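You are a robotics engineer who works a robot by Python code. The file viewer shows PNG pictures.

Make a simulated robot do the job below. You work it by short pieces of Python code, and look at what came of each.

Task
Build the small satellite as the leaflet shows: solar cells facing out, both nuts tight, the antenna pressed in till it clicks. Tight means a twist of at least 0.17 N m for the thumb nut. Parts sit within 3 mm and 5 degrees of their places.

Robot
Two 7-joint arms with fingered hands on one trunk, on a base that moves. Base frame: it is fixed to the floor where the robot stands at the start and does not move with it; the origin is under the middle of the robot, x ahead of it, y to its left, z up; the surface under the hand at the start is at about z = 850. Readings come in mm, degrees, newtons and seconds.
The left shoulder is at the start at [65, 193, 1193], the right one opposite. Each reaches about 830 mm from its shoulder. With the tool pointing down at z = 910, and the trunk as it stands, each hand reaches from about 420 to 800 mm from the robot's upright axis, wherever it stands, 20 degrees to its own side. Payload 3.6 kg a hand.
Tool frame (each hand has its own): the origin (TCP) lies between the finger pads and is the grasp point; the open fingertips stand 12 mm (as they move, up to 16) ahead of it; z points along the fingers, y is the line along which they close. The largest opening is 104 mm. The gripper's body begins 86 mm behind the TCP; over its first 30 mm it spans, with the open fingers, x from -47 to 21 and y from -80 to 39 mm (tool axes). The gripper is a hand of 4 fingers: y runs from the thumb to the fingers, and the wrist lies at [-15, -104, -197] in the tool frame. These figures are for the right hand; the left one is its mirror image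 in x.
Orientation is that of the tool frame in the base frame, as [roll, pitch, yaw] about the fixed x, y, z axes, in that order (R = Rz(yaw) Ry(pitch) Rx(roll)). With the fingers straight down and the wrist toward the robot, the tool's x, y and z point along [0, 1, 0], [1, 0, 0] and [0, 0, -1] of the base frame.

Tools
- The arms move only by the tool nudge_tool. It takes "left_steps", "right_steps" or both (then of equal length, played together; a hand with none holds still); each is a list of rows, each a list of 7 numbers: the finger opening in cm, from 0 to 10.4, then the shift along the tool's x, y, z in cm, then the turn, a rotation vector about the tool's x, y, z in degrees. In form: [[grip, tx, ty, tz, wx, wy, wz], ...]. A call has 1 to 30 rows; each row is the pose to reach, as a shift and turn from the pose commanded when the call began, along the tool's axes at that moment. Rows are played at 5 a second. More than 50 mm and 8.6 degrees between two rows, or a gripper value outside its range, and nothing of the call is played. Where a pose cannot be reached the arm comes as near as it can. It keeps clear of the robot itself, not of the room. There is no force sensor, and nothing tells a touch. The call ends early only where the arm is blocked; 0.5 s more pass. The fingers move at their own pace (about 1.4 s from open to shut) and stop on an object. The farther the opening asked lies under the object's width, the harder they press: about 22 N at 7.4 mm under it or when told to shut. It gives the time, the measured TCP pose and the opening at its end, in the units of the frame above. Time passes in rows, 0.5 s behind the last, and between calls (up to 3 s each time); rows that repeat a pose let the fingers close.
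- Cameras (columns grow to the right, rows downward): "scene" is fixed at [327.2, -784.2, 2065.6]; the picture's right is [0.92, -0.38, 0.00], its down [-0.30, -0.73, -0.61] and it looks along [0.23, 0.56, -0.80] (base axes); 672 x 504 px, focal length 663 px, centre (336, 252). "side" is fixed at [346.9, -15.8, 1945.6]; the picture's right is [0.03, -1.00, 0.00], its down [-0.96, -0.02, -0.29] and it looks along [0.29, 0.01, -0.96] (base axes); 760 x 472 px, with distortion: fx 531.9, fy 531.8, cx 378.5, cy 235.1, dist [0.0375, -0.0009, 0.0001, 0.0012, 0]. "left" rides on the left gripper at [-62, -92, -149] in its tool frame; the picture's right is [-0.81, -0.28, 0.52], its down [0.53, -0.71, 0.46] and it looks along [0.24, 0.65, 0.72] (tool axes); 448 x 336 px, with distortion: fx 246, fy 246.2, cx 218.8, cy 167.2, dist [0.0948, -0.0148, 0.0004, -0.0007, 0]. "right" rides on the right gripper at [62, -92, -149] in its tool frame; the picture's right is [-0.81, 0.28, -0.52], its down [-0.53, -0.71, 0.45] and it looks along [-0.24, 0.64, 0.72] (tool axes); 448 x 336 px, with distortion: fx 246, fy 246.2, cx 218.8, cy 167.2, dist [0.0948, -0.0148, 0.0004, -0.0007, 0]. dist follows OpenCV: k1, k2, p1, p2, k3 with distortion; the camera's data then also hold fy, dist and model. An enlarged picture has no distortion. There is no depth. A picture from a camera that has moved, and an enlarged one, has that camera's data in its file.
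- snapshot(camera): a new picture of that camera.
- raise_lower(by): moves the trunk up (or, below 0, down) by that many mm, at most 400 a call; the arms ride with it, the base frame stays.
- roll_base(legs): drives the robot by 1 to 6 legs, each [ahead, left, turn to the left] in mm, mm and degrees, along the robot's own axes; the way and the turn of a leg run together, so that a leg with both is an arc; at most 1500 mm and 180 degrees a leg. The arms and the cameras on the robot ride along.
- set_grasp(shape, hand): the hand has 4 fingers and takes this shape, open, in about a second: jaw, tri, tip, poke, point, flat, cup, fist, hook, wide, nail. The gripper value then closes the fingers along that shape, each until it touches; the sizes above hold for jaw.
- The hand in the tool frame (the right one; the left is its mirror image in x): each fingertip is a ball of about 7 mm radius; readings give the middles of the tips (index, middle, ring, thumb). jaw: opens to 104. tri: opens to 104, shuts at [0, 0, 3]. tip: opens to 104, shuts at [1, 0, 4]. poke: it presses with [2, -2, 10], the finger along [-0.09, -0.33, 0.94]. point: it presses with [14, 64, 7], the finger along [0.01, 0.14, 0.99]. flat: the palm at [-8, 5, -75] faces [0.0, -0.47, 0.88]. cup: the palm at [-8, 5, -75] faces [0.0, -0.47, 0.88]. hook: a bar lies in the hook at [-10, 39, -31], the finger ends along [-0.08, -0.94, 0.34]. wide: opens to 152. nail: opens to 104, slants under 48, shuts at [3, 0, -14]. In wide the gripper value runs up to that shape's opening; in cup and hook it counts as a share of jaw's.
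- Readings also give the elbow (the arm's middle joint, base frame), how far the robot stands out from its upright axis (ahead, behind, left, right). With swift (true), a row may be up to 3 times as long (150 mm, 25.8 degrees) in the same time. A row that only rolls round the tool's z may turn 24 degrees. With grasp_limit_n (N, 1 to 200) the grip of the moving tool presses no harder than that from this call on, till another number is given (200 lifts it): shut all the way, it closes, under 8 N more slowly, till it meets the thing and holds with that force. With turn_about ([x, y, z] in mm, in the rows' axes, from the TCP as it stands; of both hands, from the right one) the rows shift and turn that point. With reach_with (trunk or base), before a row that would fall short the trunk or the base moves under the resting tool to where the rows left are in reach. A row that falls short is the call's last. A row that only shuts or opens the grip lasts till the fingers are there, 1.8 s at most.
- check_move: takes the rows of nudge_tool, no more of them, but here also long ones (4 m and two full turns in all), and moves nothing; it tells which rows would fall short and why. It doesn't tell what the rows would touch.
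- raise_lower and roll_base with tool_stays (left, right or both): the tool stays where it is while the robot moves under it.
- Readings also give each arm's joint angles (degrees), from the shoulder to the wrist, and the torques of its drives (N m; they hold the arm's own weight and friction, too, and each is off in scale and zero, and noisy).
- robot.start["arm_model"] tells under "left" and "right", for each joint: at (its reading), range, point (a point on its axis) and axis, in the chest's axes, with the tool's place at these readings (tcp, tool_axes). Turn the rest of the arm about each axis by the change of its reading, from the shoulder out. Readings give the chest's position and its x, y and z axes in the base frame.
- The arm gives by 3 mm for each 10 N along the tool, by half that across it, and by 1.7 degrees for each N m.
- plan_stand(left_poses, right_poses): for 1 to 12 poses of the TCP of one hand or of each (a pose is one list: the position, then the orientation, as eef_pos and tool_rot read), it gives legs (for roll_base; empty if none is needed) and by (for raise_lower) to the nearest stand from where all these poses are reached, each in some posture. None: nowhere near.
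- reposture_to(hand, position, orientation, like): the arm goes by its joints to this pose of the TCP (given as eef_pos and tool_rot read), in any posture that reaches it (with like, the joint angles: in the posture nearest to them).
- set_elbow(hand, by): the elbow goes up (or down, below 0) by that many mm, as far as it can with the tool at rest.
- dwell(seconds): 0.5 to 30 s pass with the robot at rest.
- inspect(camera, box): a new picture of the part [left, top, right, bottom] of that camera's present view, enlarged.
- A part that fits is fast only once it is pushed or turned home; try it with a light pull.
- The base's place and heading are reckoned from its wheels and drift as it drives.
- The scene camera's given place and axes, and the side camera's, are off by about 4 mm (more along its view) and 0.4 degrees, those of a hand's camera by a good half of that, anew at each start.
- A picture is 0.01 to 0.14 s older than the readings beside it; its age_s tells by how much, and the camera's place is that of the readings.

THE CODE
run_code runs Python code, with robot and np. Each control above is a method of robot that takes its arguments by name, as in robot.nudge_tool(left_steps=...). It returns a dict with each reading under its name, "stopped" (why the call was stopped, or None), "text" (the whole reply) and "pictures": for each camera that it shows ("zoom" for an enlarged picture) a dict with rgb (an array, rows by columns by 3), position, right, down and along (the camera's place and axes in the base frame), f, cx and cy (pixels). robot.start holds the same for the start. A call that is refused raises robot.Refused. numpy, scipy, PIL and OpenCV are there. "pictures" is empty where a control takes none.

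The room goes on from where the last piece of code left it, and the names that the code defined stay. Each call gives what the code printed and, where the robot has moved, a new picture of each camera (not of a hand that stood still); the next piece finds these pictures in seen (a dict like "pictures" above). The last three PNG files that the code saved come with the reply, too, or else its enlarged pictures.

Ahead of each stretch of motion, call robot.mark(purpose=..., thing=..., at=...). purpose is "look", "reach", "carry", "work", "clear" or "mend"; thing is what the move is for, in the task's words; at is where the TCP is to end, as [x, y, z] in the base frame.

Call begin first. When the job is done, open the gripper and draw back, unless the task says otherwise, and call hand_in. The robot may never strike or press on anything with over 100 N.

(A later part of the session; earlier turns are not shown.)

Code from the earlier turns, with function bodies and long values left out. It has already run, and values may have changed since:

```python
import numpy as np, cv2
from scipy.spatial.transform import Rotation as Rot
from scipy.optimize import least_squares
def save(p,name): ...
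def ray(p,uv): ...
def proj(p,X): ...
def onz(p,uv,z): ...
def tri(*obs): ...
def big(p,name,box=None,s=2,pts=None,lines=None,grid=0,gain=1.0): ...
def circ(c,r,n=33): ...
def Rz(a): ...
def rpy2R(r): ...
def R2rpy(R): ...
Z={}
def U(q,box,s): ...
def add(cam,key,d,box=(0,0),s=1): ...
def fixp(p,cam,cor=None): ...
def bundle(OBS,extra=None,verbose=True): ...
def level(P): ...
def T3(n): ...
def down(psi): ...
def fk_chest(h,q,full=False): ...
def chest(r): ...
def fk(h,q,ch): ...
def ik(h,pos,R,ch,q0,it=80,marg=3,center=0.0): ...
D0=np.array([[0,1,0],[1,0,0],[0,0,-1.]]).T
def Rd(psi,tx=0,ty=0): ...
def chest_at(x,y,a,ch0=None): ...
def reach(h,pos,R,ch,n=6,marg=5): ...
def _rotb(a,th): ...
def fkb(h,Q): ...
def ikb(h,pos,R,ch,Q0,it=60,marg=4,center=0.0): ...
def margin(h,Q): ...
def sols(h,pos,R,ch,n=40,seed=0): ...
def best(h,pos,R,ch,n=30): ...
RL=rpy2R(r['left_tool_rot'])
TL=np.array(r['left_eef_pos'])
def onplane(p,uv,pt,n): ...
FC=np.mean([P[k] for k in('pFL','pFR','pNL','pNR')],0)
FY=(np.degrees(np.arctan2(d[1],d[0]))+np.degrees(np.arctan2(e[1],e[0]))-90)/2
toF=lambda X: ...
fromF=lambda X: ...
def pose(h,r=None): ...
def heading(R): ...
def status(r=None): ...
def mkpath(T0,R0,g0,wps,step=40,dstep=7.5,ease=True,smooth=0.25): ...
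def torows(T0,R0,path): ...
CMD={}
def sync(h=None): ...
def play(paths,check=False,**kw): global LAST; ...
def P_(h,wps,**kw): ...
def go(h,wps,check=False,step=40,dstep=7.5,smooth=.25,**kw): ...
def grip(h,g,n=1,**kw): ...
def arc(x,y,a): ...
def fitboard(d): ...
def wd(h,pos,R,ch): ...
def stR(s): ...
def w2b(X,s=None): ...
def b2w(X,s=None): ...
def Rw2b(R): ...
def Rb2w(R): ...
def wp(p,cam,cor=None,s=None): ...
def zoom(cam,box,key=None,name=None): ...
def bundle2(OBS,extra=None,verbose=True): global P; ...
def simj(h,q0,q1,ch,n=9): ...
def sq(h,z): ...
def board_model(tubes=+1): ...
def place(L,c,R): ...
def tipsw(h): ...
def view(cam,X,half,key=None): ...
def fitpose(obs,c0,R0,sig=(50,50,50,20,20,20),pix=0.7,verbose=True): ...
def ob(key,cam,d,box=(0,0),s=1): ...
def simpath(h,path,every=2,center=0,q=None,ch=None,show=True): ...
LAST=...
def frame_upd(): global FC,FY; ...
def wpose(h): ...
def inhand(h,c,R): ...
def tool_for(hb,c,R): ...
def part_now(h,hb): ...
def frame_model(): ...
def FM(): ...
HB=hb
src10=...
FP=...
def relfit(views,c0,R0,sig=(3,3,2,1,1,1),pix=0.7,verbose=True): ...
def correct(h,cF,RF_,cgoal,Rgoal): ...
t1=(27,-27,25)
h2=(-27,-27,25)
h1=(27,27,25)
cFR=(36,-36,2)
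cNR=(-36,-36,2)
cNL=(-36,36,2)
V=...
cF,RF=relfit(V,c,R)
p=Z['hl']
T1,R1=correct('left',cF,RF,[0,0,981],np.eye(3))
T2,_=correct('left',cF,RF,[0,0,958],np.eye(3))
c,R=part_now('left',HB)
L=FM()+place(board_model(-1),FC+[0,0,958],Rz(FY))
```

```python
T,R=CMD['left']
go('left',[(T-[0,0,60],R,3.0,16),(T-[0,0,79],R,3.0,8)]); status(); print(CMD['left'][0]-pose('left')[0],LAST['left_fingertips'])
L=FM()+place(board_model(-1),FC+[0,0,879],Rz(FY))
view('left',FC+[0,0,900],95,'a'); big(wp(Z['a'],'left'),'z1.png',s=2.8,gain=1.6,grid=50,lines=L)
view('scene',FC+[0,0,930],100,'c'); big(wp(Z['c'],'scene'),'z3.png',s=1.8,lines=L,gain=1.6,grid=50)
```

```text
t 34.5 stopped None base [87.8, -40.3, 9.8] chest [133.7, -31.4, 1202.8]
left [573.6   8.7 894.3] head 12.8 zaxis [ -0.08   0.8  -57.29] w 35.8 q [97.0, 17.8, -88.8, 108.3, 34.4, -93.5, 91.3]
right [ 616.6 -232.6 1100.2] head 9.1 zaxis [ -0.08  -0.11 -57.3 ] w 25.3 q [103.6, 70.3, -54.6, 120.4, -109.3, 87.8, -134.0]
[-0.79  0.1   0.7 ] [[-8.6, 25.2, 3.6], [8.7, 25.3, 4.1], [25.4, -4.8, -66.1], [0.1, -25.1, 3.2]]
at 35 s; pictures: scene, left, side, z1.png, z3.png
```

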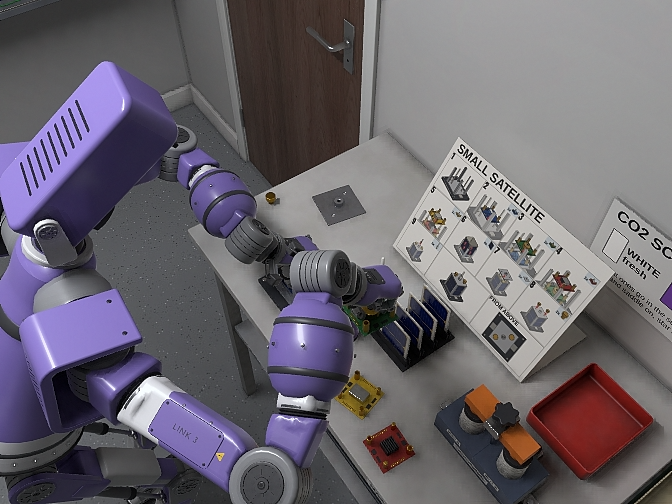

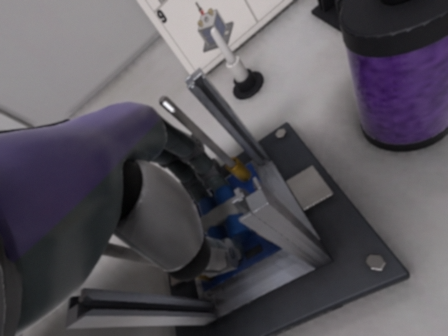

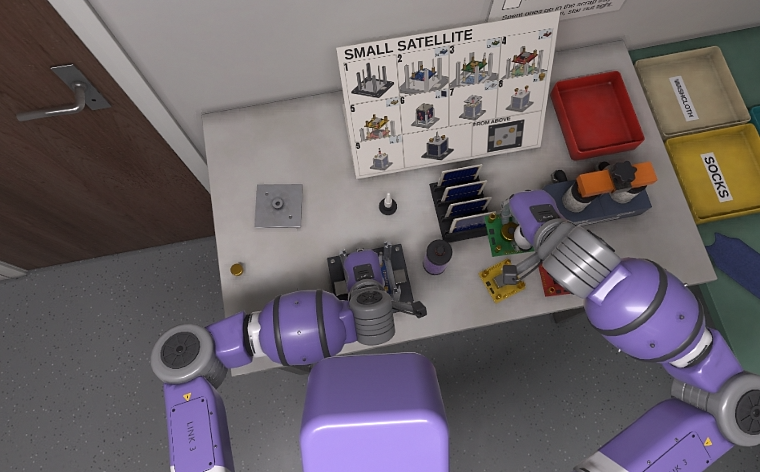

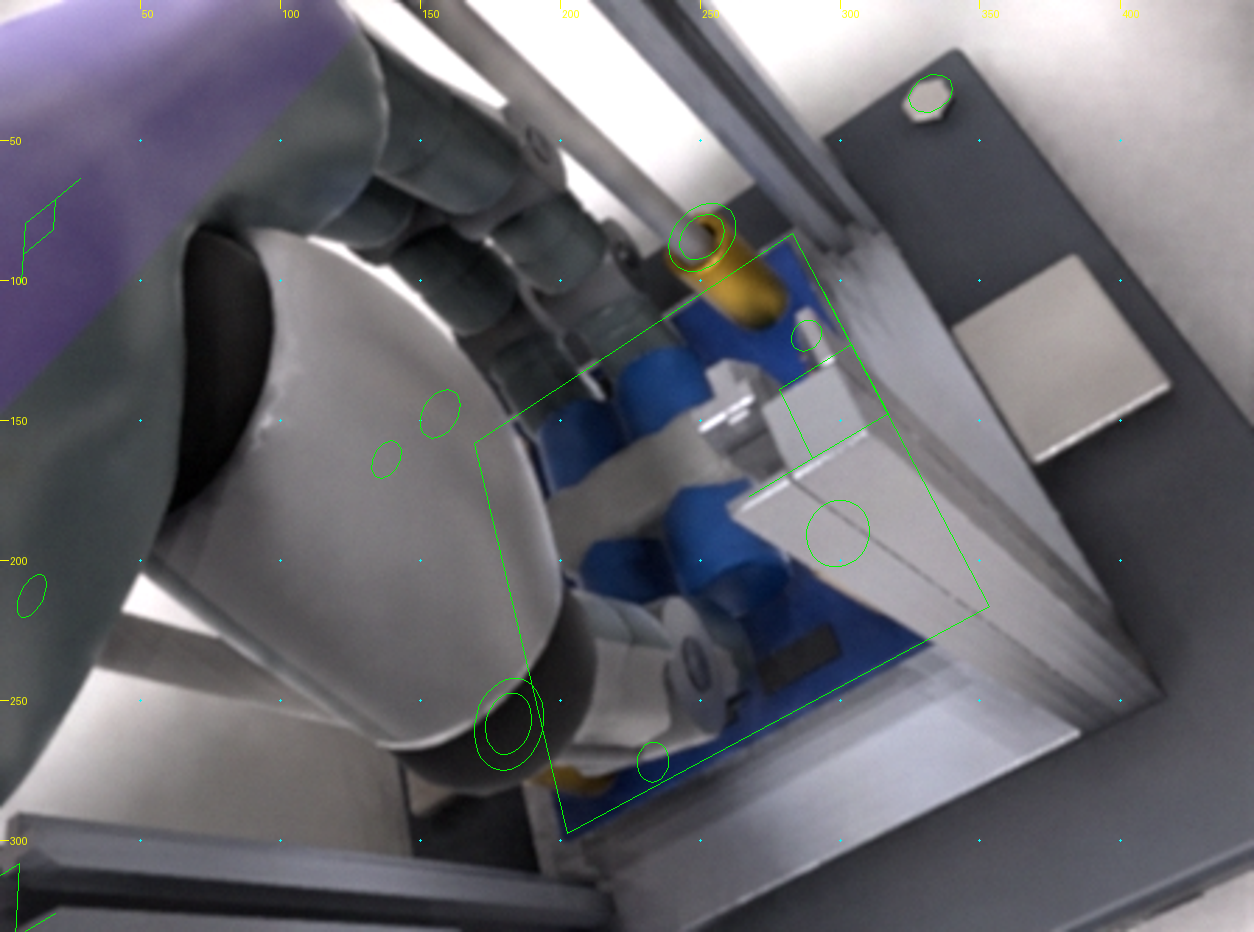

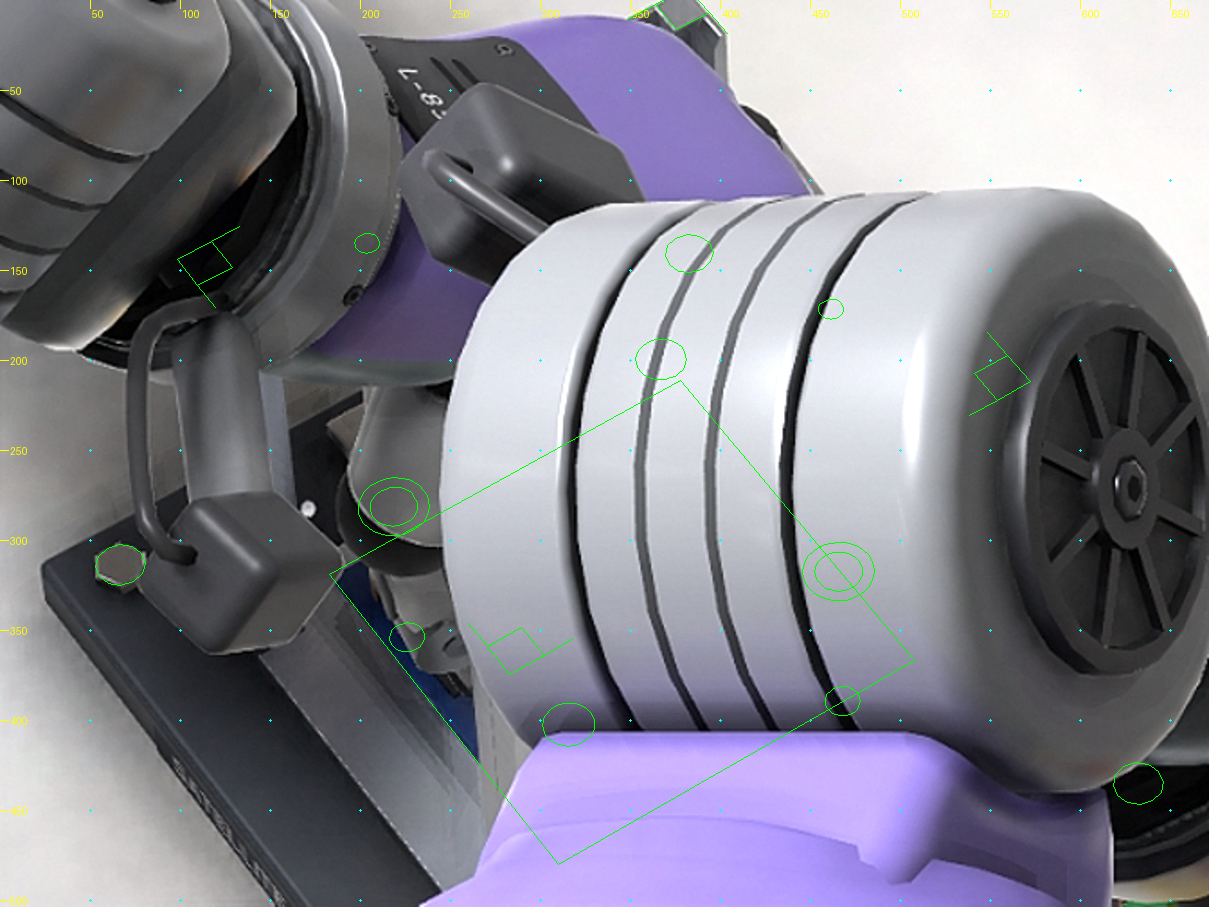

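```python
T,R=CMD['left']
robot.mark(purpose='clear',thing='blue board',at=[640,260,1040])
play({'left':[(T-[0,0,3],R,3.0),(T-[0,0,3],R,4.7),(T-[0,0,3],R,4.7)]}); status()
go('left',[(T+[0,0,110],R,4.7,28),(T+[5,50,135],Rd(12),4.7),([640,260,1040],Rd(5),4.7)]); status()
L=FM()+place(board_model(-1),FC+[0,0,865.4],Rz(FY))
view('side',FC+[0,0,910],110,'b'); big(wp(Z['b'],'side'),'z2.png',box=(120,0,640,473),s=2.2,lines=L,gain=1.4,grid=50)
```

```text
t 36.2 stopped None base [87.8, -40.3, 9.8] chest [133.6, -31.4, 1202.8]
left [573.3   8.5 892.3] head 12.7 zaxis [ -0.06   0.7  -57.3 ] w 46.2 q [96.7, 17.8, -89.0, 108.1, 34.0, -93.2, 91.3]
right [ 616.6 -232.6 1100.1] head 9.1 zaxis [ -0.08  -0.11 -57.3 ] w 25.5 q [103.5, 70.3, -54.6, 120.4, -109.3, 87.8, -134.0]
t 39.1 stopped None base [87.8, -40.3, 9.8] chest [136.0, -31.3, 1200.9]
left [ 640.9  260.2 1039.7] head 4.9 zaxis [ -0.19  -0.12 -57.3 ] w 46.3 q [107.2, 50.2, -69.6, 99.8, 61.6, -76.8, 43.1]
right [ 616.6 -232.7 1100.1] head 9.1 zaxis [ -0.08  -0.11 -57.3 ] w 25.5 q [103.8, 70.3, -54.4, 120.4, -109.1, 88.0, -134.1]
at 39 s; pictures: scene, left, side, z2.png
```

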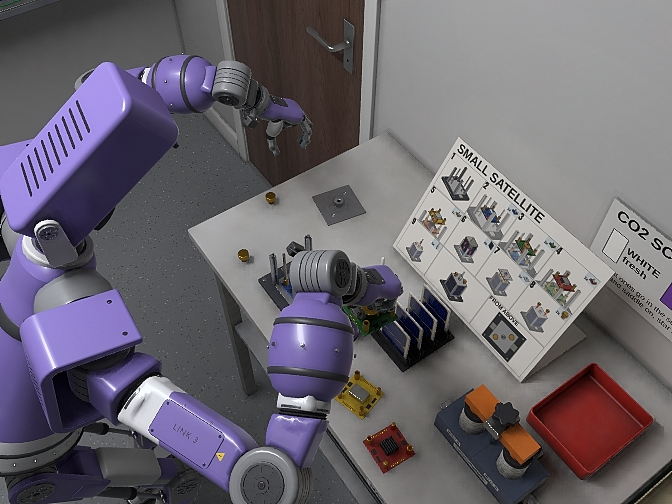

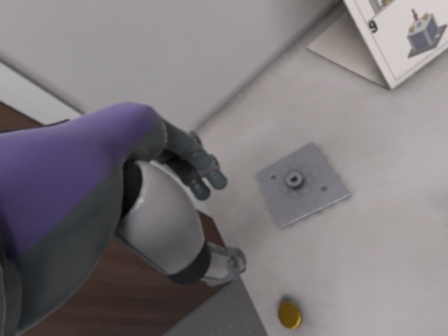

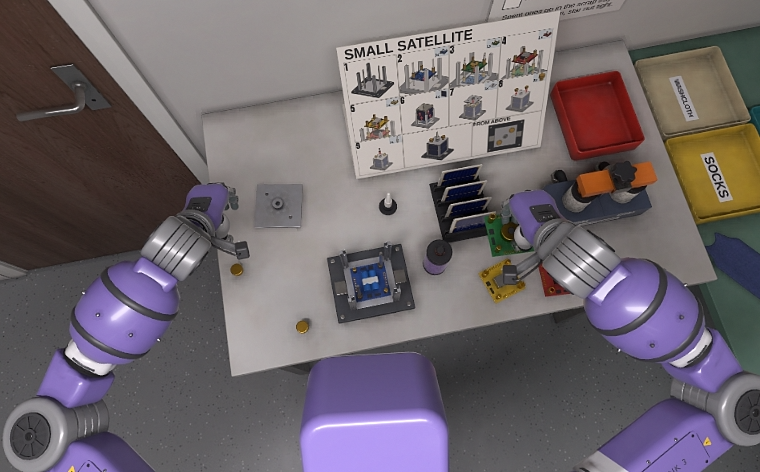

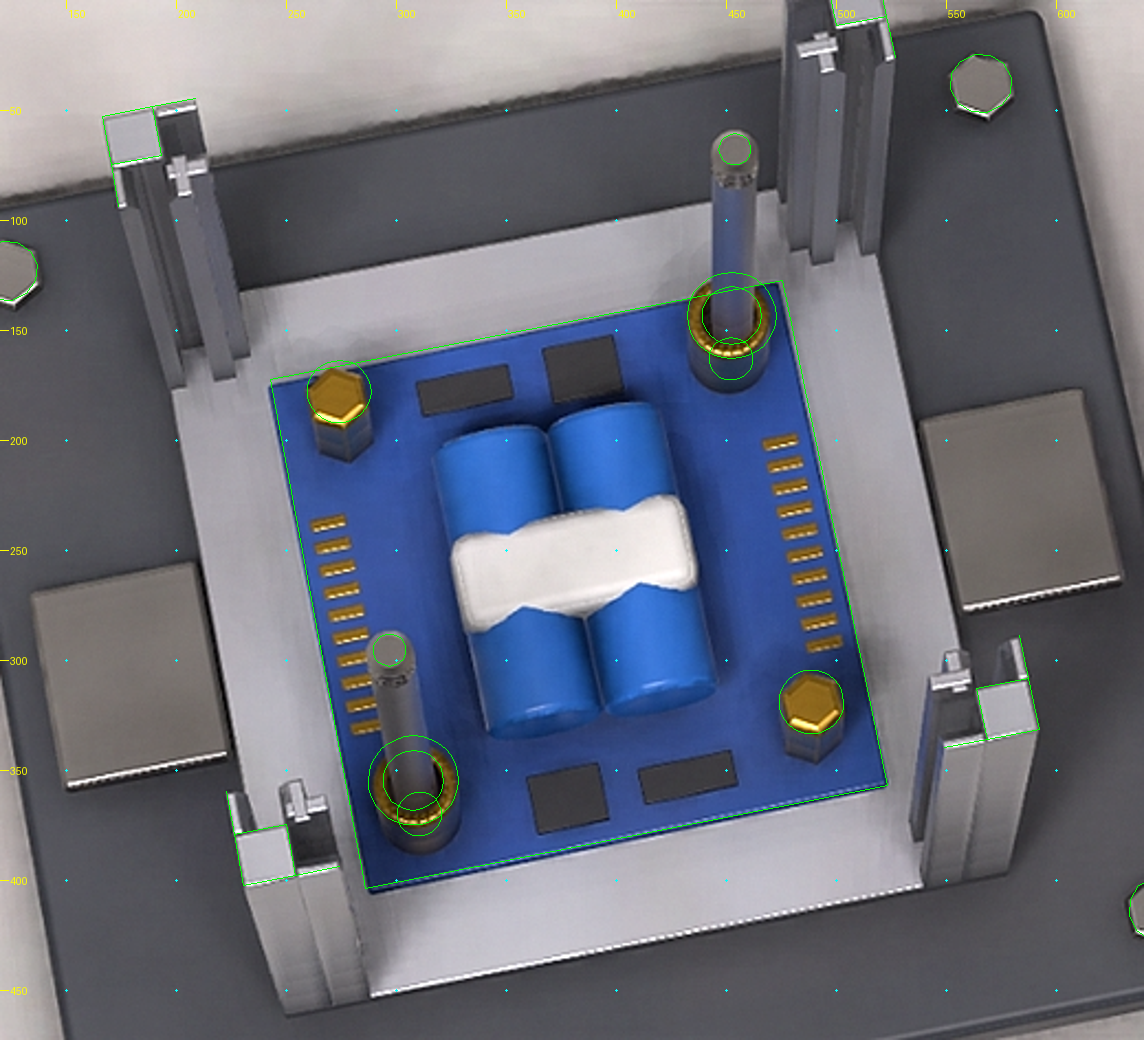

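```python
ch=chest(LAST); q0=np.array(LAST['right_joint angles'])
for tgt,s,qq in [([580,-40,1090],100,[104,45,-70,100,102,-80,-36]),([590,-120,1100],85,[104,55,-65,108,90,-80,-20])]:
    q1=ikb('right',tgt,Rd(s),ch,qq)[0][0]; print(q1); simj('right',q0,q1,ch,11)
```

```text
[110.11  42.2  -64.01  96.33 109.55 -82.05 -34.72]
0.00 tcp [ 617. -232. 1100.] z [-0. -0. -1.] elbow [ 361. -478. 1182.] wrist [ 517. -263. 1297.]
0.10 tcp [ 582. -120. 1126.] z [-0.22  0.47 -0.85] elbow [ 374. -469. 1180.] wrist [ 529. -254. 1296.]
0.20 tcp [ 548.  -41. 1202.] z [-0.44  0.79 -0.42] elbow [ 386. -459. 1178.] wrist [ 540. -245. 1295.]
0.30 tcp [ 547.  -11. 1302.] z [-0.47  0.87  0.16] elbow [ 397. -449. 1177.] wrist [ 551. -234. 1294.]
0.40 tcp [ 592.  -20. 1383.] z [-0.22  0.71  0.67] elbow [ 409. -438. 1176.] wrist [ 562. -223. 1293.]
0.50 tcp [ 669.  -48. 1412.] z [0.23 0.44 0.87] elbow [ 419. -427. 1176.] wrist [ 572. -211. 1292.]
0.60 tcp [ 746.  -71. 1375.] z [0.71 0.19 0.68] elbow [ 429. -415. 1176.] wrist [ 582. -198. 1291.]
0.70 tcp [ 785.  -74. 1289.] z [0.98 0.06 0.18] elbow [ 439. -403. 1176.] wrist [ 591. -185. 1290.]
0.80 tcp [ 764.  -59. 1188.] z [ 0.91  0.05 -0.41] elbow [ 448. -390. 1177.] wrist [ 599. -170. 1289.]
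0.90 tcp [ 687.  -41. 1114.] z [ 0.53  0.06 -0.85] elbow [ 456. -377. 1178.] wrist [ 606. -156. 1288.]
1.00 tcp [ 580.  -40. 1090.] z [ 0.  0. -1.] elbow [ 464. -363. 1179.] wrist [ 613. -140. 1287.]
[106.95  55.2  -58.06 102.11 107.45 -82.15 -27.09]
0.00 tcp [ 617. -232. 1100.] z [-0. -0. -1.] elbow [ 361. -478. 1182.] wrist [ 517. -263. 1297.]
0.10 tcp [ 582. -127. 1127.] z [-0.21  0.48 -0.85] elbow [ 368. -473. 1181.] wrist [ 525. -260. 1297.]
0.20 tcp [ 550.  -55. 1204.] z [-0.4   0.81 -0.42] elbow [ 375. -468. 1180.] wrist [ 533. -257. 1298.]
0.30 tcp [ 549.  -31. 1304.] z [-0.42  0.89  0.16] elbow [ 381. -463. 1179.] wrist [ 542. -254. 1298.]
0.40 tcp [ 590.  -50. 1387.] z [-0.18  0.72  0.67] elbow [ 387. -458. 1178.] wrist [ 550. -251. 1298.]
0.50 tcp [ 663.  -92. 1419.] z [0.26 0.41 0.87] elbow [ 394. -453. 1177.] wrist [ 558. -247. 1298.]
0.60 tcp [ 738. -131. 1387.] z [0.72 0.11 0.68] elbow [ 400. -447. 1177.] wrist [ 566. -243. 1298.]
0.70 tcp [ 778. -150. 1304.] z [ 0.98 -0.06  0.18] elbow [ 406. -441. 1177.] wrist [ 573. -239. 1298.]
0.80 tcp [ 763. -144. 1205.] z [ 0.91 -0.07 -0.41] elbow [ 412. -435. 1176.] wrist [ 581. -235. 1298.]
0.90 tcp [ 693. -128. 1128.] z [ 0.53 -0.01 -0.85] elbow [ 417. -429. 1176.] wrist [ 589. -230. 1298.]
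1.00 tcp [ 590. -120. 1100.] z [ 0.  0. -1.] elbow [ 423. -423. 1176.] wrist [ 596. -225. 1297.]
at 39 s; pictures: none, as the robot has not moved
```

```python
tgt=[582,-25,1075]; q1=ikb('right',tgt,Rd(102.5),ch,[104,42,-68,98,104,-78,-37])[0][0]; print(q1)
robot.mark(purpose='carry',thing='green board',at=[574,7,1004])
try:
    LAST=robot.reposture_to(hand='right',position=tgt,orientation=down(102.5),like=[float(a) for a in q1]); status(); CMD['right']=(np.array(tgt,float),Rd(102.5))
    T,R=wpose('right')
    view('right',T+[0,0,-25],90,'a'); big(wp(Z['a'],'right'),'z1.png',s=2.8,gain=1.3,grid=50,lines=FM())
    view('side',T+[0,0,-5],90,'b'); big(wp(Z['b'],'side'),'z2.png',s=1.6,gain=1.3,grid=50)
except robot.Refused as e: print('refused',e)
```

```text
[108.79  39.54 -64.81  94.53 108.63 -81.49 -37.21]
refused it found no way there; nothing moved
at 39 s; pictures: scene, side
```

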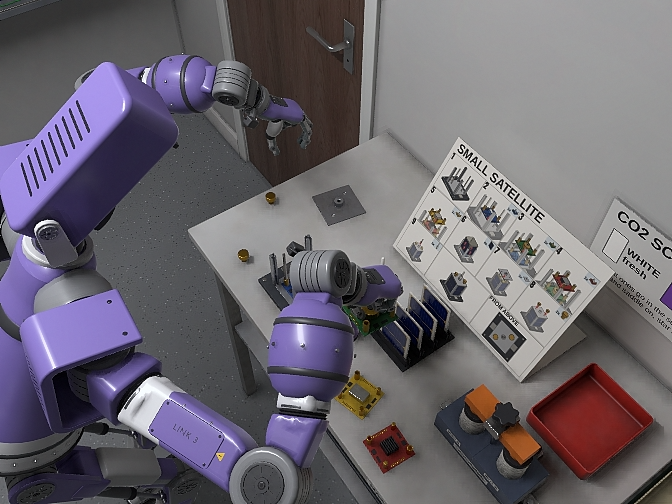

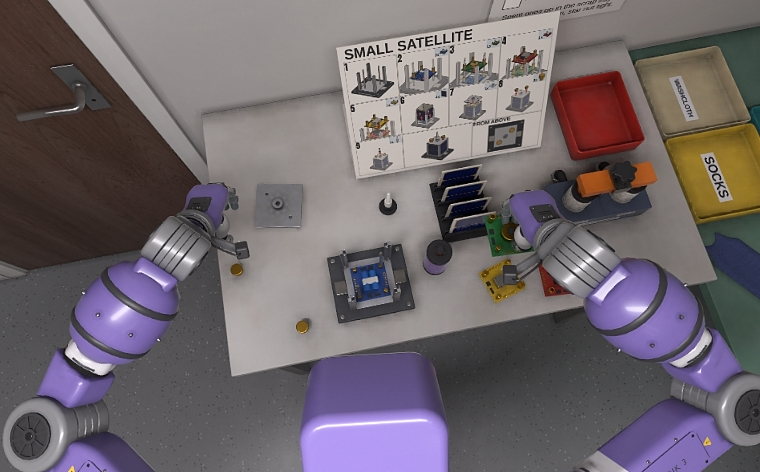

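```python
qm=q0+(q1-q0)*0.53
Tm,Rm,_,_=fk('right',qm,ch); print(qm,Tm)
robot.mark(purpose='carry',thing='green board',at=[574,7,1004])
try:
    LAST=robot.reposture_to(hand='right',position=Tm.tolist(),orientation=R2rpy(Rm).tolist(),like=[float(a) for a in qm]); status(); sync('right')
    if not LAST['stopped'] and np.abs(np.array(LAST['right_joint angles'])-qm).max()<45:
        LAST=robot.reposture_to(hand='right',position=tgt,orientation=down(102.5),like=[float(a) for a in q1]); status(); CMD['right']=(np.array(tgt,float),Rd(102.5))
        T,R=wpose('right')
        view('right',T+[0,0,-25],90,'a'); big(wp(Z['a'],'right'),'z1.png',s=2.8,gain=1.3,grid=50,lines=FM())
        view('side',T+[0,0,-5],90,'b'); big(wp(Z['b'],'side'),'z2.png',s=1.6,gain=1.3,grid=50)
except robot.Refused as e: print('refused',e)
```

```text
[106.44  54.   -59.92 106.69   6.3   -1.83 -82.75] [ 698.22  -47.19 1398.67]
refused it found no way there; nothing moved
at 39 s; pictures: scene, side
```

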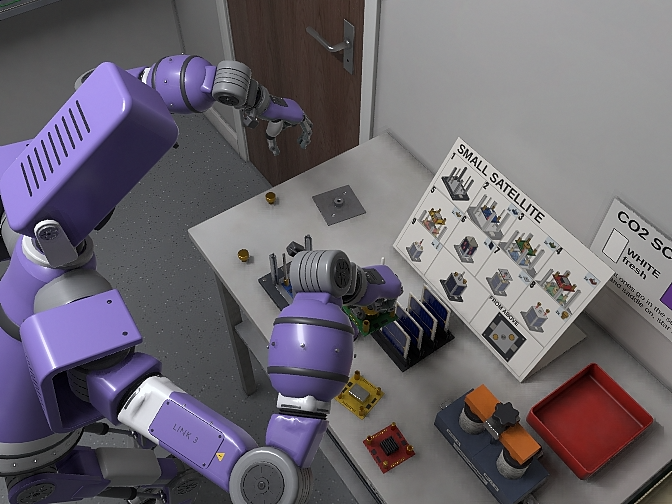

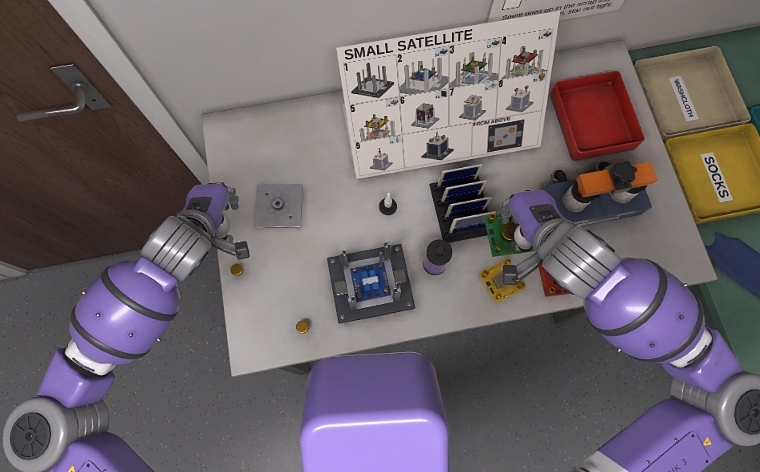

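```python
print('A: turn right to -77')
wA=[([590,-60,1070],Rd(-40),2.0),([574,7,1010],Rd(-77.3),2.0),([574,7,905],Rd(-77.3),2.0)]
r=go('right',wA,check=True); simpath('right',P_('right',wA),3,center=3)
print('B: long way round')
def jpath(h,qs,g,ch,step=40,dstep=7.8):
    D=[]
    for a,b in zip(qs[:-1],qs[1:]):
        for t in np.linspace(0,1,101)[1:]: D.append(fk(h,np.array(a)+(np.array(b)-np.array(a))*t,ch)[:2])
    T0,R0=fk(h,qs[0],ch)[:2]; D=[(T0,R0)]+D
    s=np.r_[0,np.cumsum([max(np.linalg.norm(b[0]-a[0])/step,np.degrees(np.linalg.norm(Rot.from_matrix(a[1].T@b[1]).as_rotvec()))/dstep) for a,b in zip(D[:-1],D[1:])])]
    n=int(np.ceil(s[-1])); off=CMD[h][0]-T0
    return [(D[i][0]+off,D[i][1],g) for i in [min(len(D)-1,int(np.searchsorted(s,x-1e-9))) for x in np.linspace(0,s[-1],n+1)[1:]]]
pB=jpath('right',[q0,q1],2.0,ch); r=play({'right':pB},check=True)
```

```text
A: turn right to -77
16 rows: every row is in reach
right fingertips at the last pose, as now bent (base frame): [[587.0, -12.0, 900.0], [570.0, -13.0, 901.0], [548.0, 6.0, 970.0], [569.0, 25.0, 902.0]]
0 [ 614. -219. 1098.] h5 q [ 107.   68.  -58.  122. -111.   90. -127.] err 0.0 elbow [ 372. -471. 1185.]
3 [ 603. -144. 1085.] h-16 q [ 121.   52.  -78.  123. -116.  105.  -90.] err 0.0 elbow [ 436. -405. 1218.]
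6 [ 592.  -71. 1071.] h-37 q [ 136.   31.  -98.  114. -104.  108.  -56.] err 0.0 elbow [ 473. -308. 1283.]
9 [ 582.  -27. 1040.] h-58 q [ 140.   15. -110.  100.  -89.  105.  -33.] err 0.0 elbow [ 477. -224. 1308.]
12 [574.   5. 993.] h-77 q [ 136.    4. -116.   87.  -79.  103.  -18.] err 0.0 elbow [ 480. -163. 1287.]
15 [574.   7. 905.] h-77 q [ 126.    2. -120.   84.  -86.   98.  -15.] err 0.0 elbow [ 490. -150. 1229.]
B: long way round
45 rows: right hand would fall short: row 16, 17, 18, 19, 20, 21, 22, 23, 25, 26, 27, 28, 29, 30 (row 16: the arm is stretched; short by 25.0 mm and 226.0 degrees; another posture of the arm reaches the last pose; with reach_with the robot looks for a place from which the rows are in reach)
right fingertips at the last pose, as now bent (base frame): [[568.0, -6.0, 1071.0], [585.0, -4.0, 1072.0], [606.0, -24.0, 1141.0], [585.0, -43.0, 1073.0]]
at 39 s; pictures: scene, side
```

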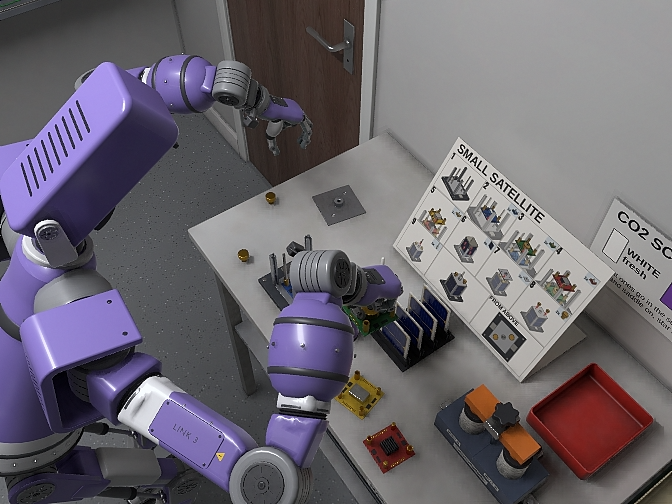

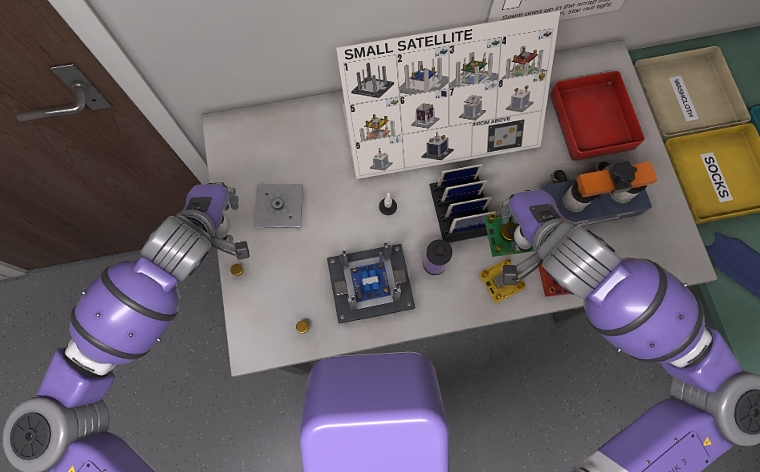

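```python
T,R=wpose('right')
view('right',T+[0,0,-8],68,'a'); big(wp(Z['a'],'right'),'z1.png',s=2.8,gain=1.3,grid=50)
view('side',T+[0,0,-5],70,'b'); big(wp(Z['b'],'side'),'z2.png',s=1.6,gain=1.3,grid=50)
view('scene',T+[0,0,-5],70,'c'); big(wp(Z['c'],'scene'),'z3.png',s=1.6,gain=1.5,grid=50)
```

```text
at 39 s; pictures: z1.png, z2.png, z3.png
```

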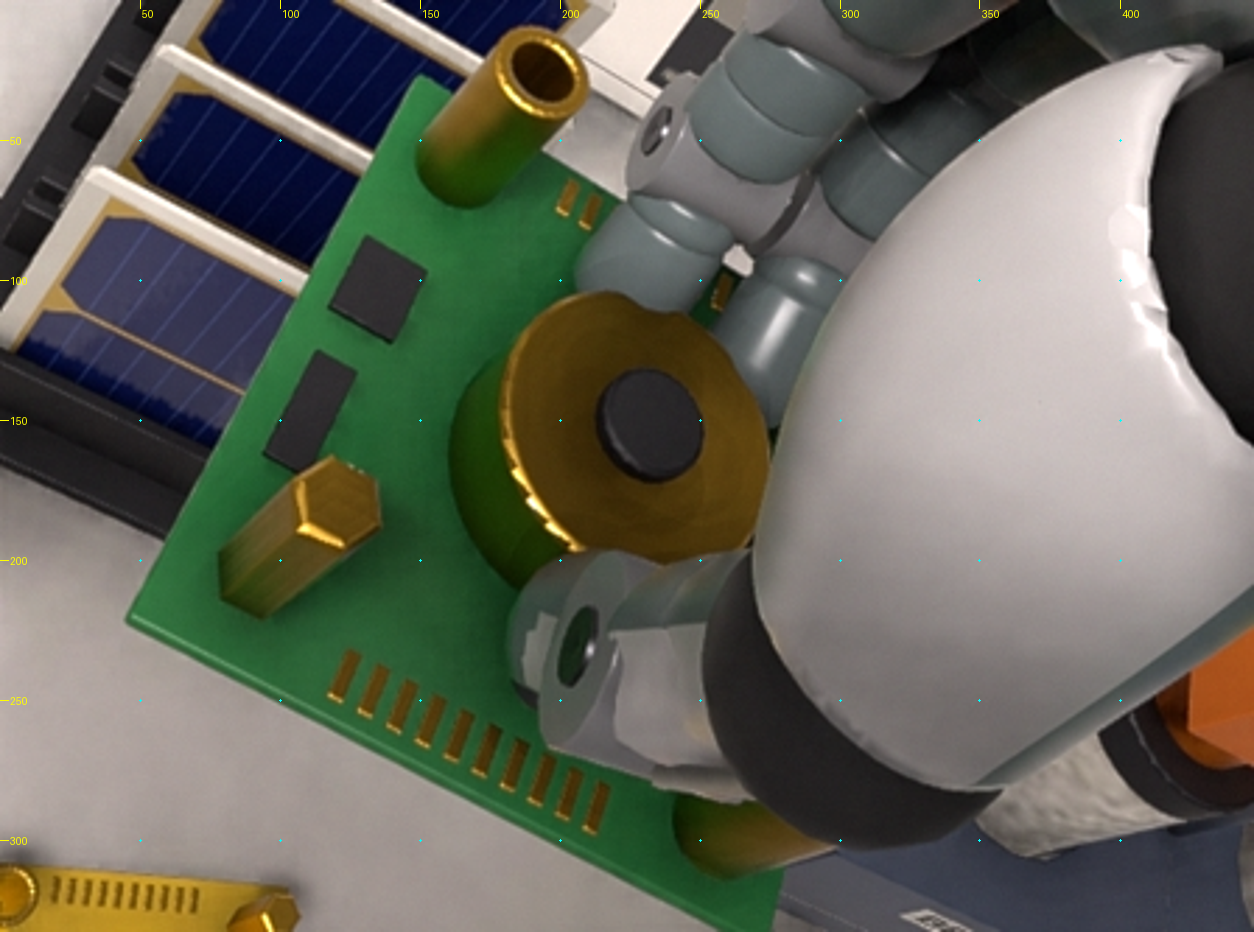

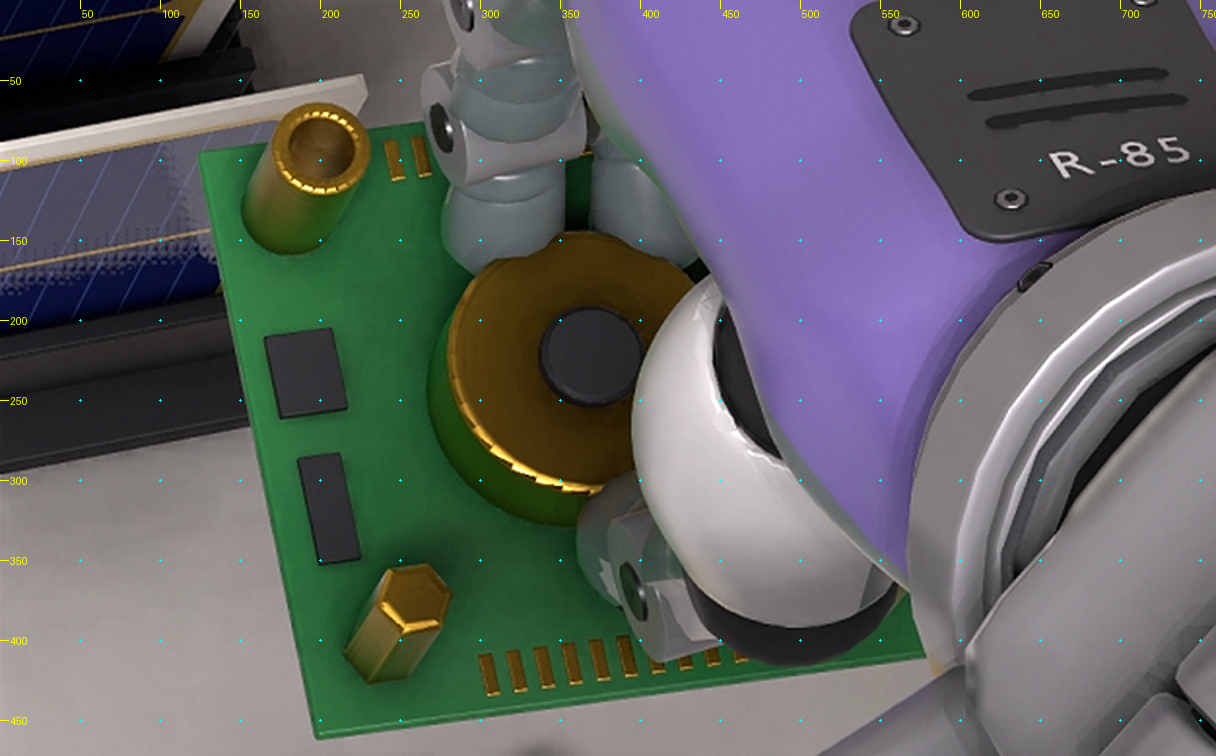

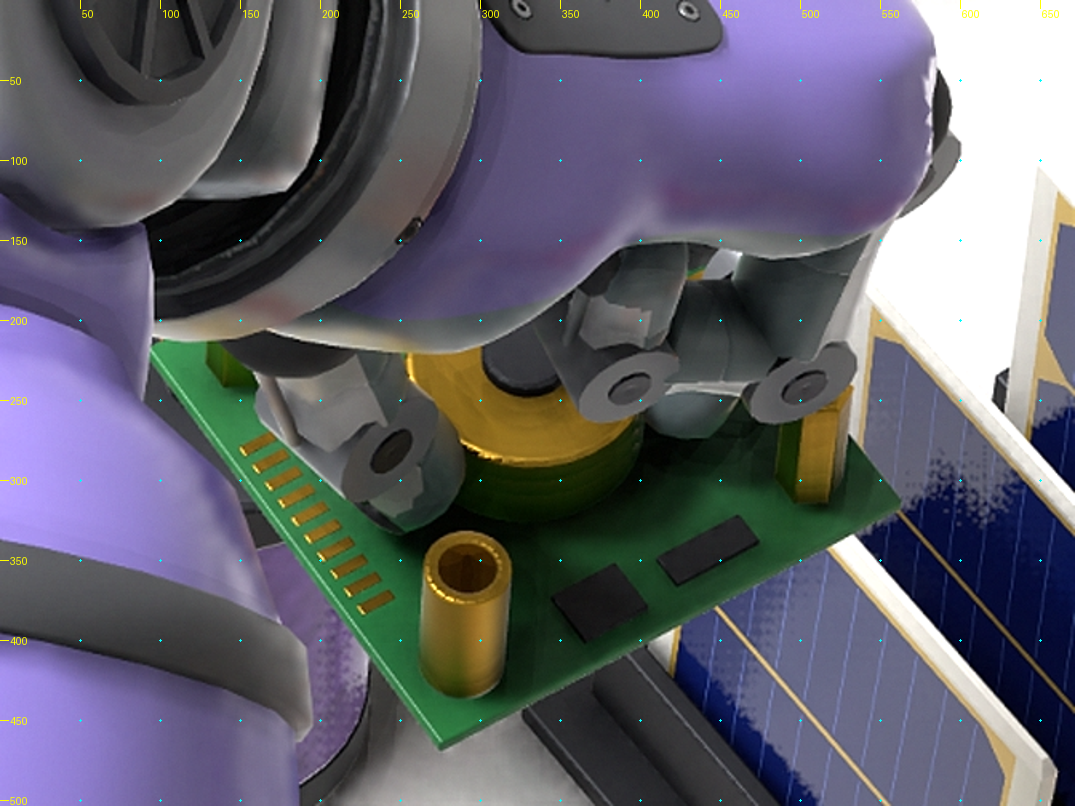

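```python
tA=(27,27,25);hA=(-27,27,25);cA=(36,36,2);cB_=(-36,36,2);tB=(-27,-27,25);hB=(27,-27,25);cC=(-36,-36,2);cD=(36,-36,2)
oR=ob('a','right',[(tA,(541,71)),(hA,(339,501)),(cA,(418,73)),(cB_,(127,617))],s=2.8)
oS=ob('b','side',[(tA,(321,149)),(hA,(415,598)),(cA,(198,152)),(cB_,(316,735))],s=1.6)+ob('c','scene',[(tB,(467,567)),(cC,(442,744)),(cD,(901,497))],s=1.6)
T,R=wpose('right')
for o in (oR,oS+oR,oS):
    c,Rb=fitpose(o,T+[0,0,-15],Rz(heading(R)),sig=(10,10,3,3,3,5)); hb=inhand('right',c,Rb); print('in hand',hb[0],R2rpy(D0@hb[1]))
HB=hb
Tt,Rt=tool_for(HB,FC+[0,0,988],Rz(FY-90)); print(Tt,heading(Rt))
pr=P_('right',[([592,-80,1070],Rd(-35),2.0),(Tt+[2,-8,22],Rt,2.0),(Tt,Rt,2.0,15)])
pl=P_('left',[([650,370,1040],Rd(3),4.7)],step=22)
robot.mark(purpose='carry',thing='green board',at=Tt.tolist())
play({'left':pl,'right':pr}); status()
c,R=part_now('right',HB); print(c,R2rpy(R))
L=FM()+place(board_model(1),c,R)
view('right',FC+[0,0,970],100,'a'); big(wp(Z['a'],'right'),'z1.png',s=2.8,gain=1.3,grid=50)
view('side',FC+[0,0,965],110,'b'); big(wp(Z['b'],'side'),'z2.png',box=(120,0,640,473),s=2.2,gain=1.4,grid=50)
view('scene',FC+[0,0,965],100,'c'); big(wp(Z['c'],'scene'),'z3.png',s=1.8,gain=1.4,grid=50)
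```

```text
fit [ 616.75 -231.2  1083.06] rpy [-1.75  0.13  9.1 ] res px [0.2 0.1 0.2 0.1] sd [0.49 0.16 0.75 0.49 0.38 0.19]
in hand [ 3.    0.58 16.32] [-1.66  0.01  0.  ]
fit [ 616.6  -231.05 1083.79] rpy [-2.    0.39  8.98] res px [0.  0.7 0.7 2.5 1.  1.5 2.3 1.5 1.6 0.5 1.1] sd [0.08 0.08 0.14 0.18 0.14 0.07]
in hand [ 3.17  0.46 15.59] [-1.91  0.27 -0.11]
fit [ 616.58 -230.85 1083.98] rpy [-1.6   0.44  8.98] res px [0.8 0.5 1.5 1.9 1.2 1.2 1.7] sd [0.08 0.1  0.15 0.23 0.16 0.07]
in hand [ 3.37  0.47 15.4 ] [-1.51  0.32 -0.11]
[ 570.3     6.87 1004.55] -77.2992893115767
t 42.6 stopped None base [87.8, -40.3, 9.8] chest [133.0, -31.0, 1203.5]
left [ 649.8  370.7 1039. ] head 3.1 zaxis [  0.12  -0.39 -57.3 ] w 46.3 q [106.1, 56.6, -68.0, 85.4, 70.7, -68.3, 21.4]
right [ 567.9    7.  1004.2] head -77.2 zaxis [  1.87  -0.09 -57.27] w 25.5 q [134.6, 4.8, -112.7, 88.6, -81.3, 106.3, -15.7]
[571.86   5.77 988.25] [  0.28  -0.17 -77.33]
at 43 s; pictures: scene, right, left, side, z1.png, z2.png, z3.png
```

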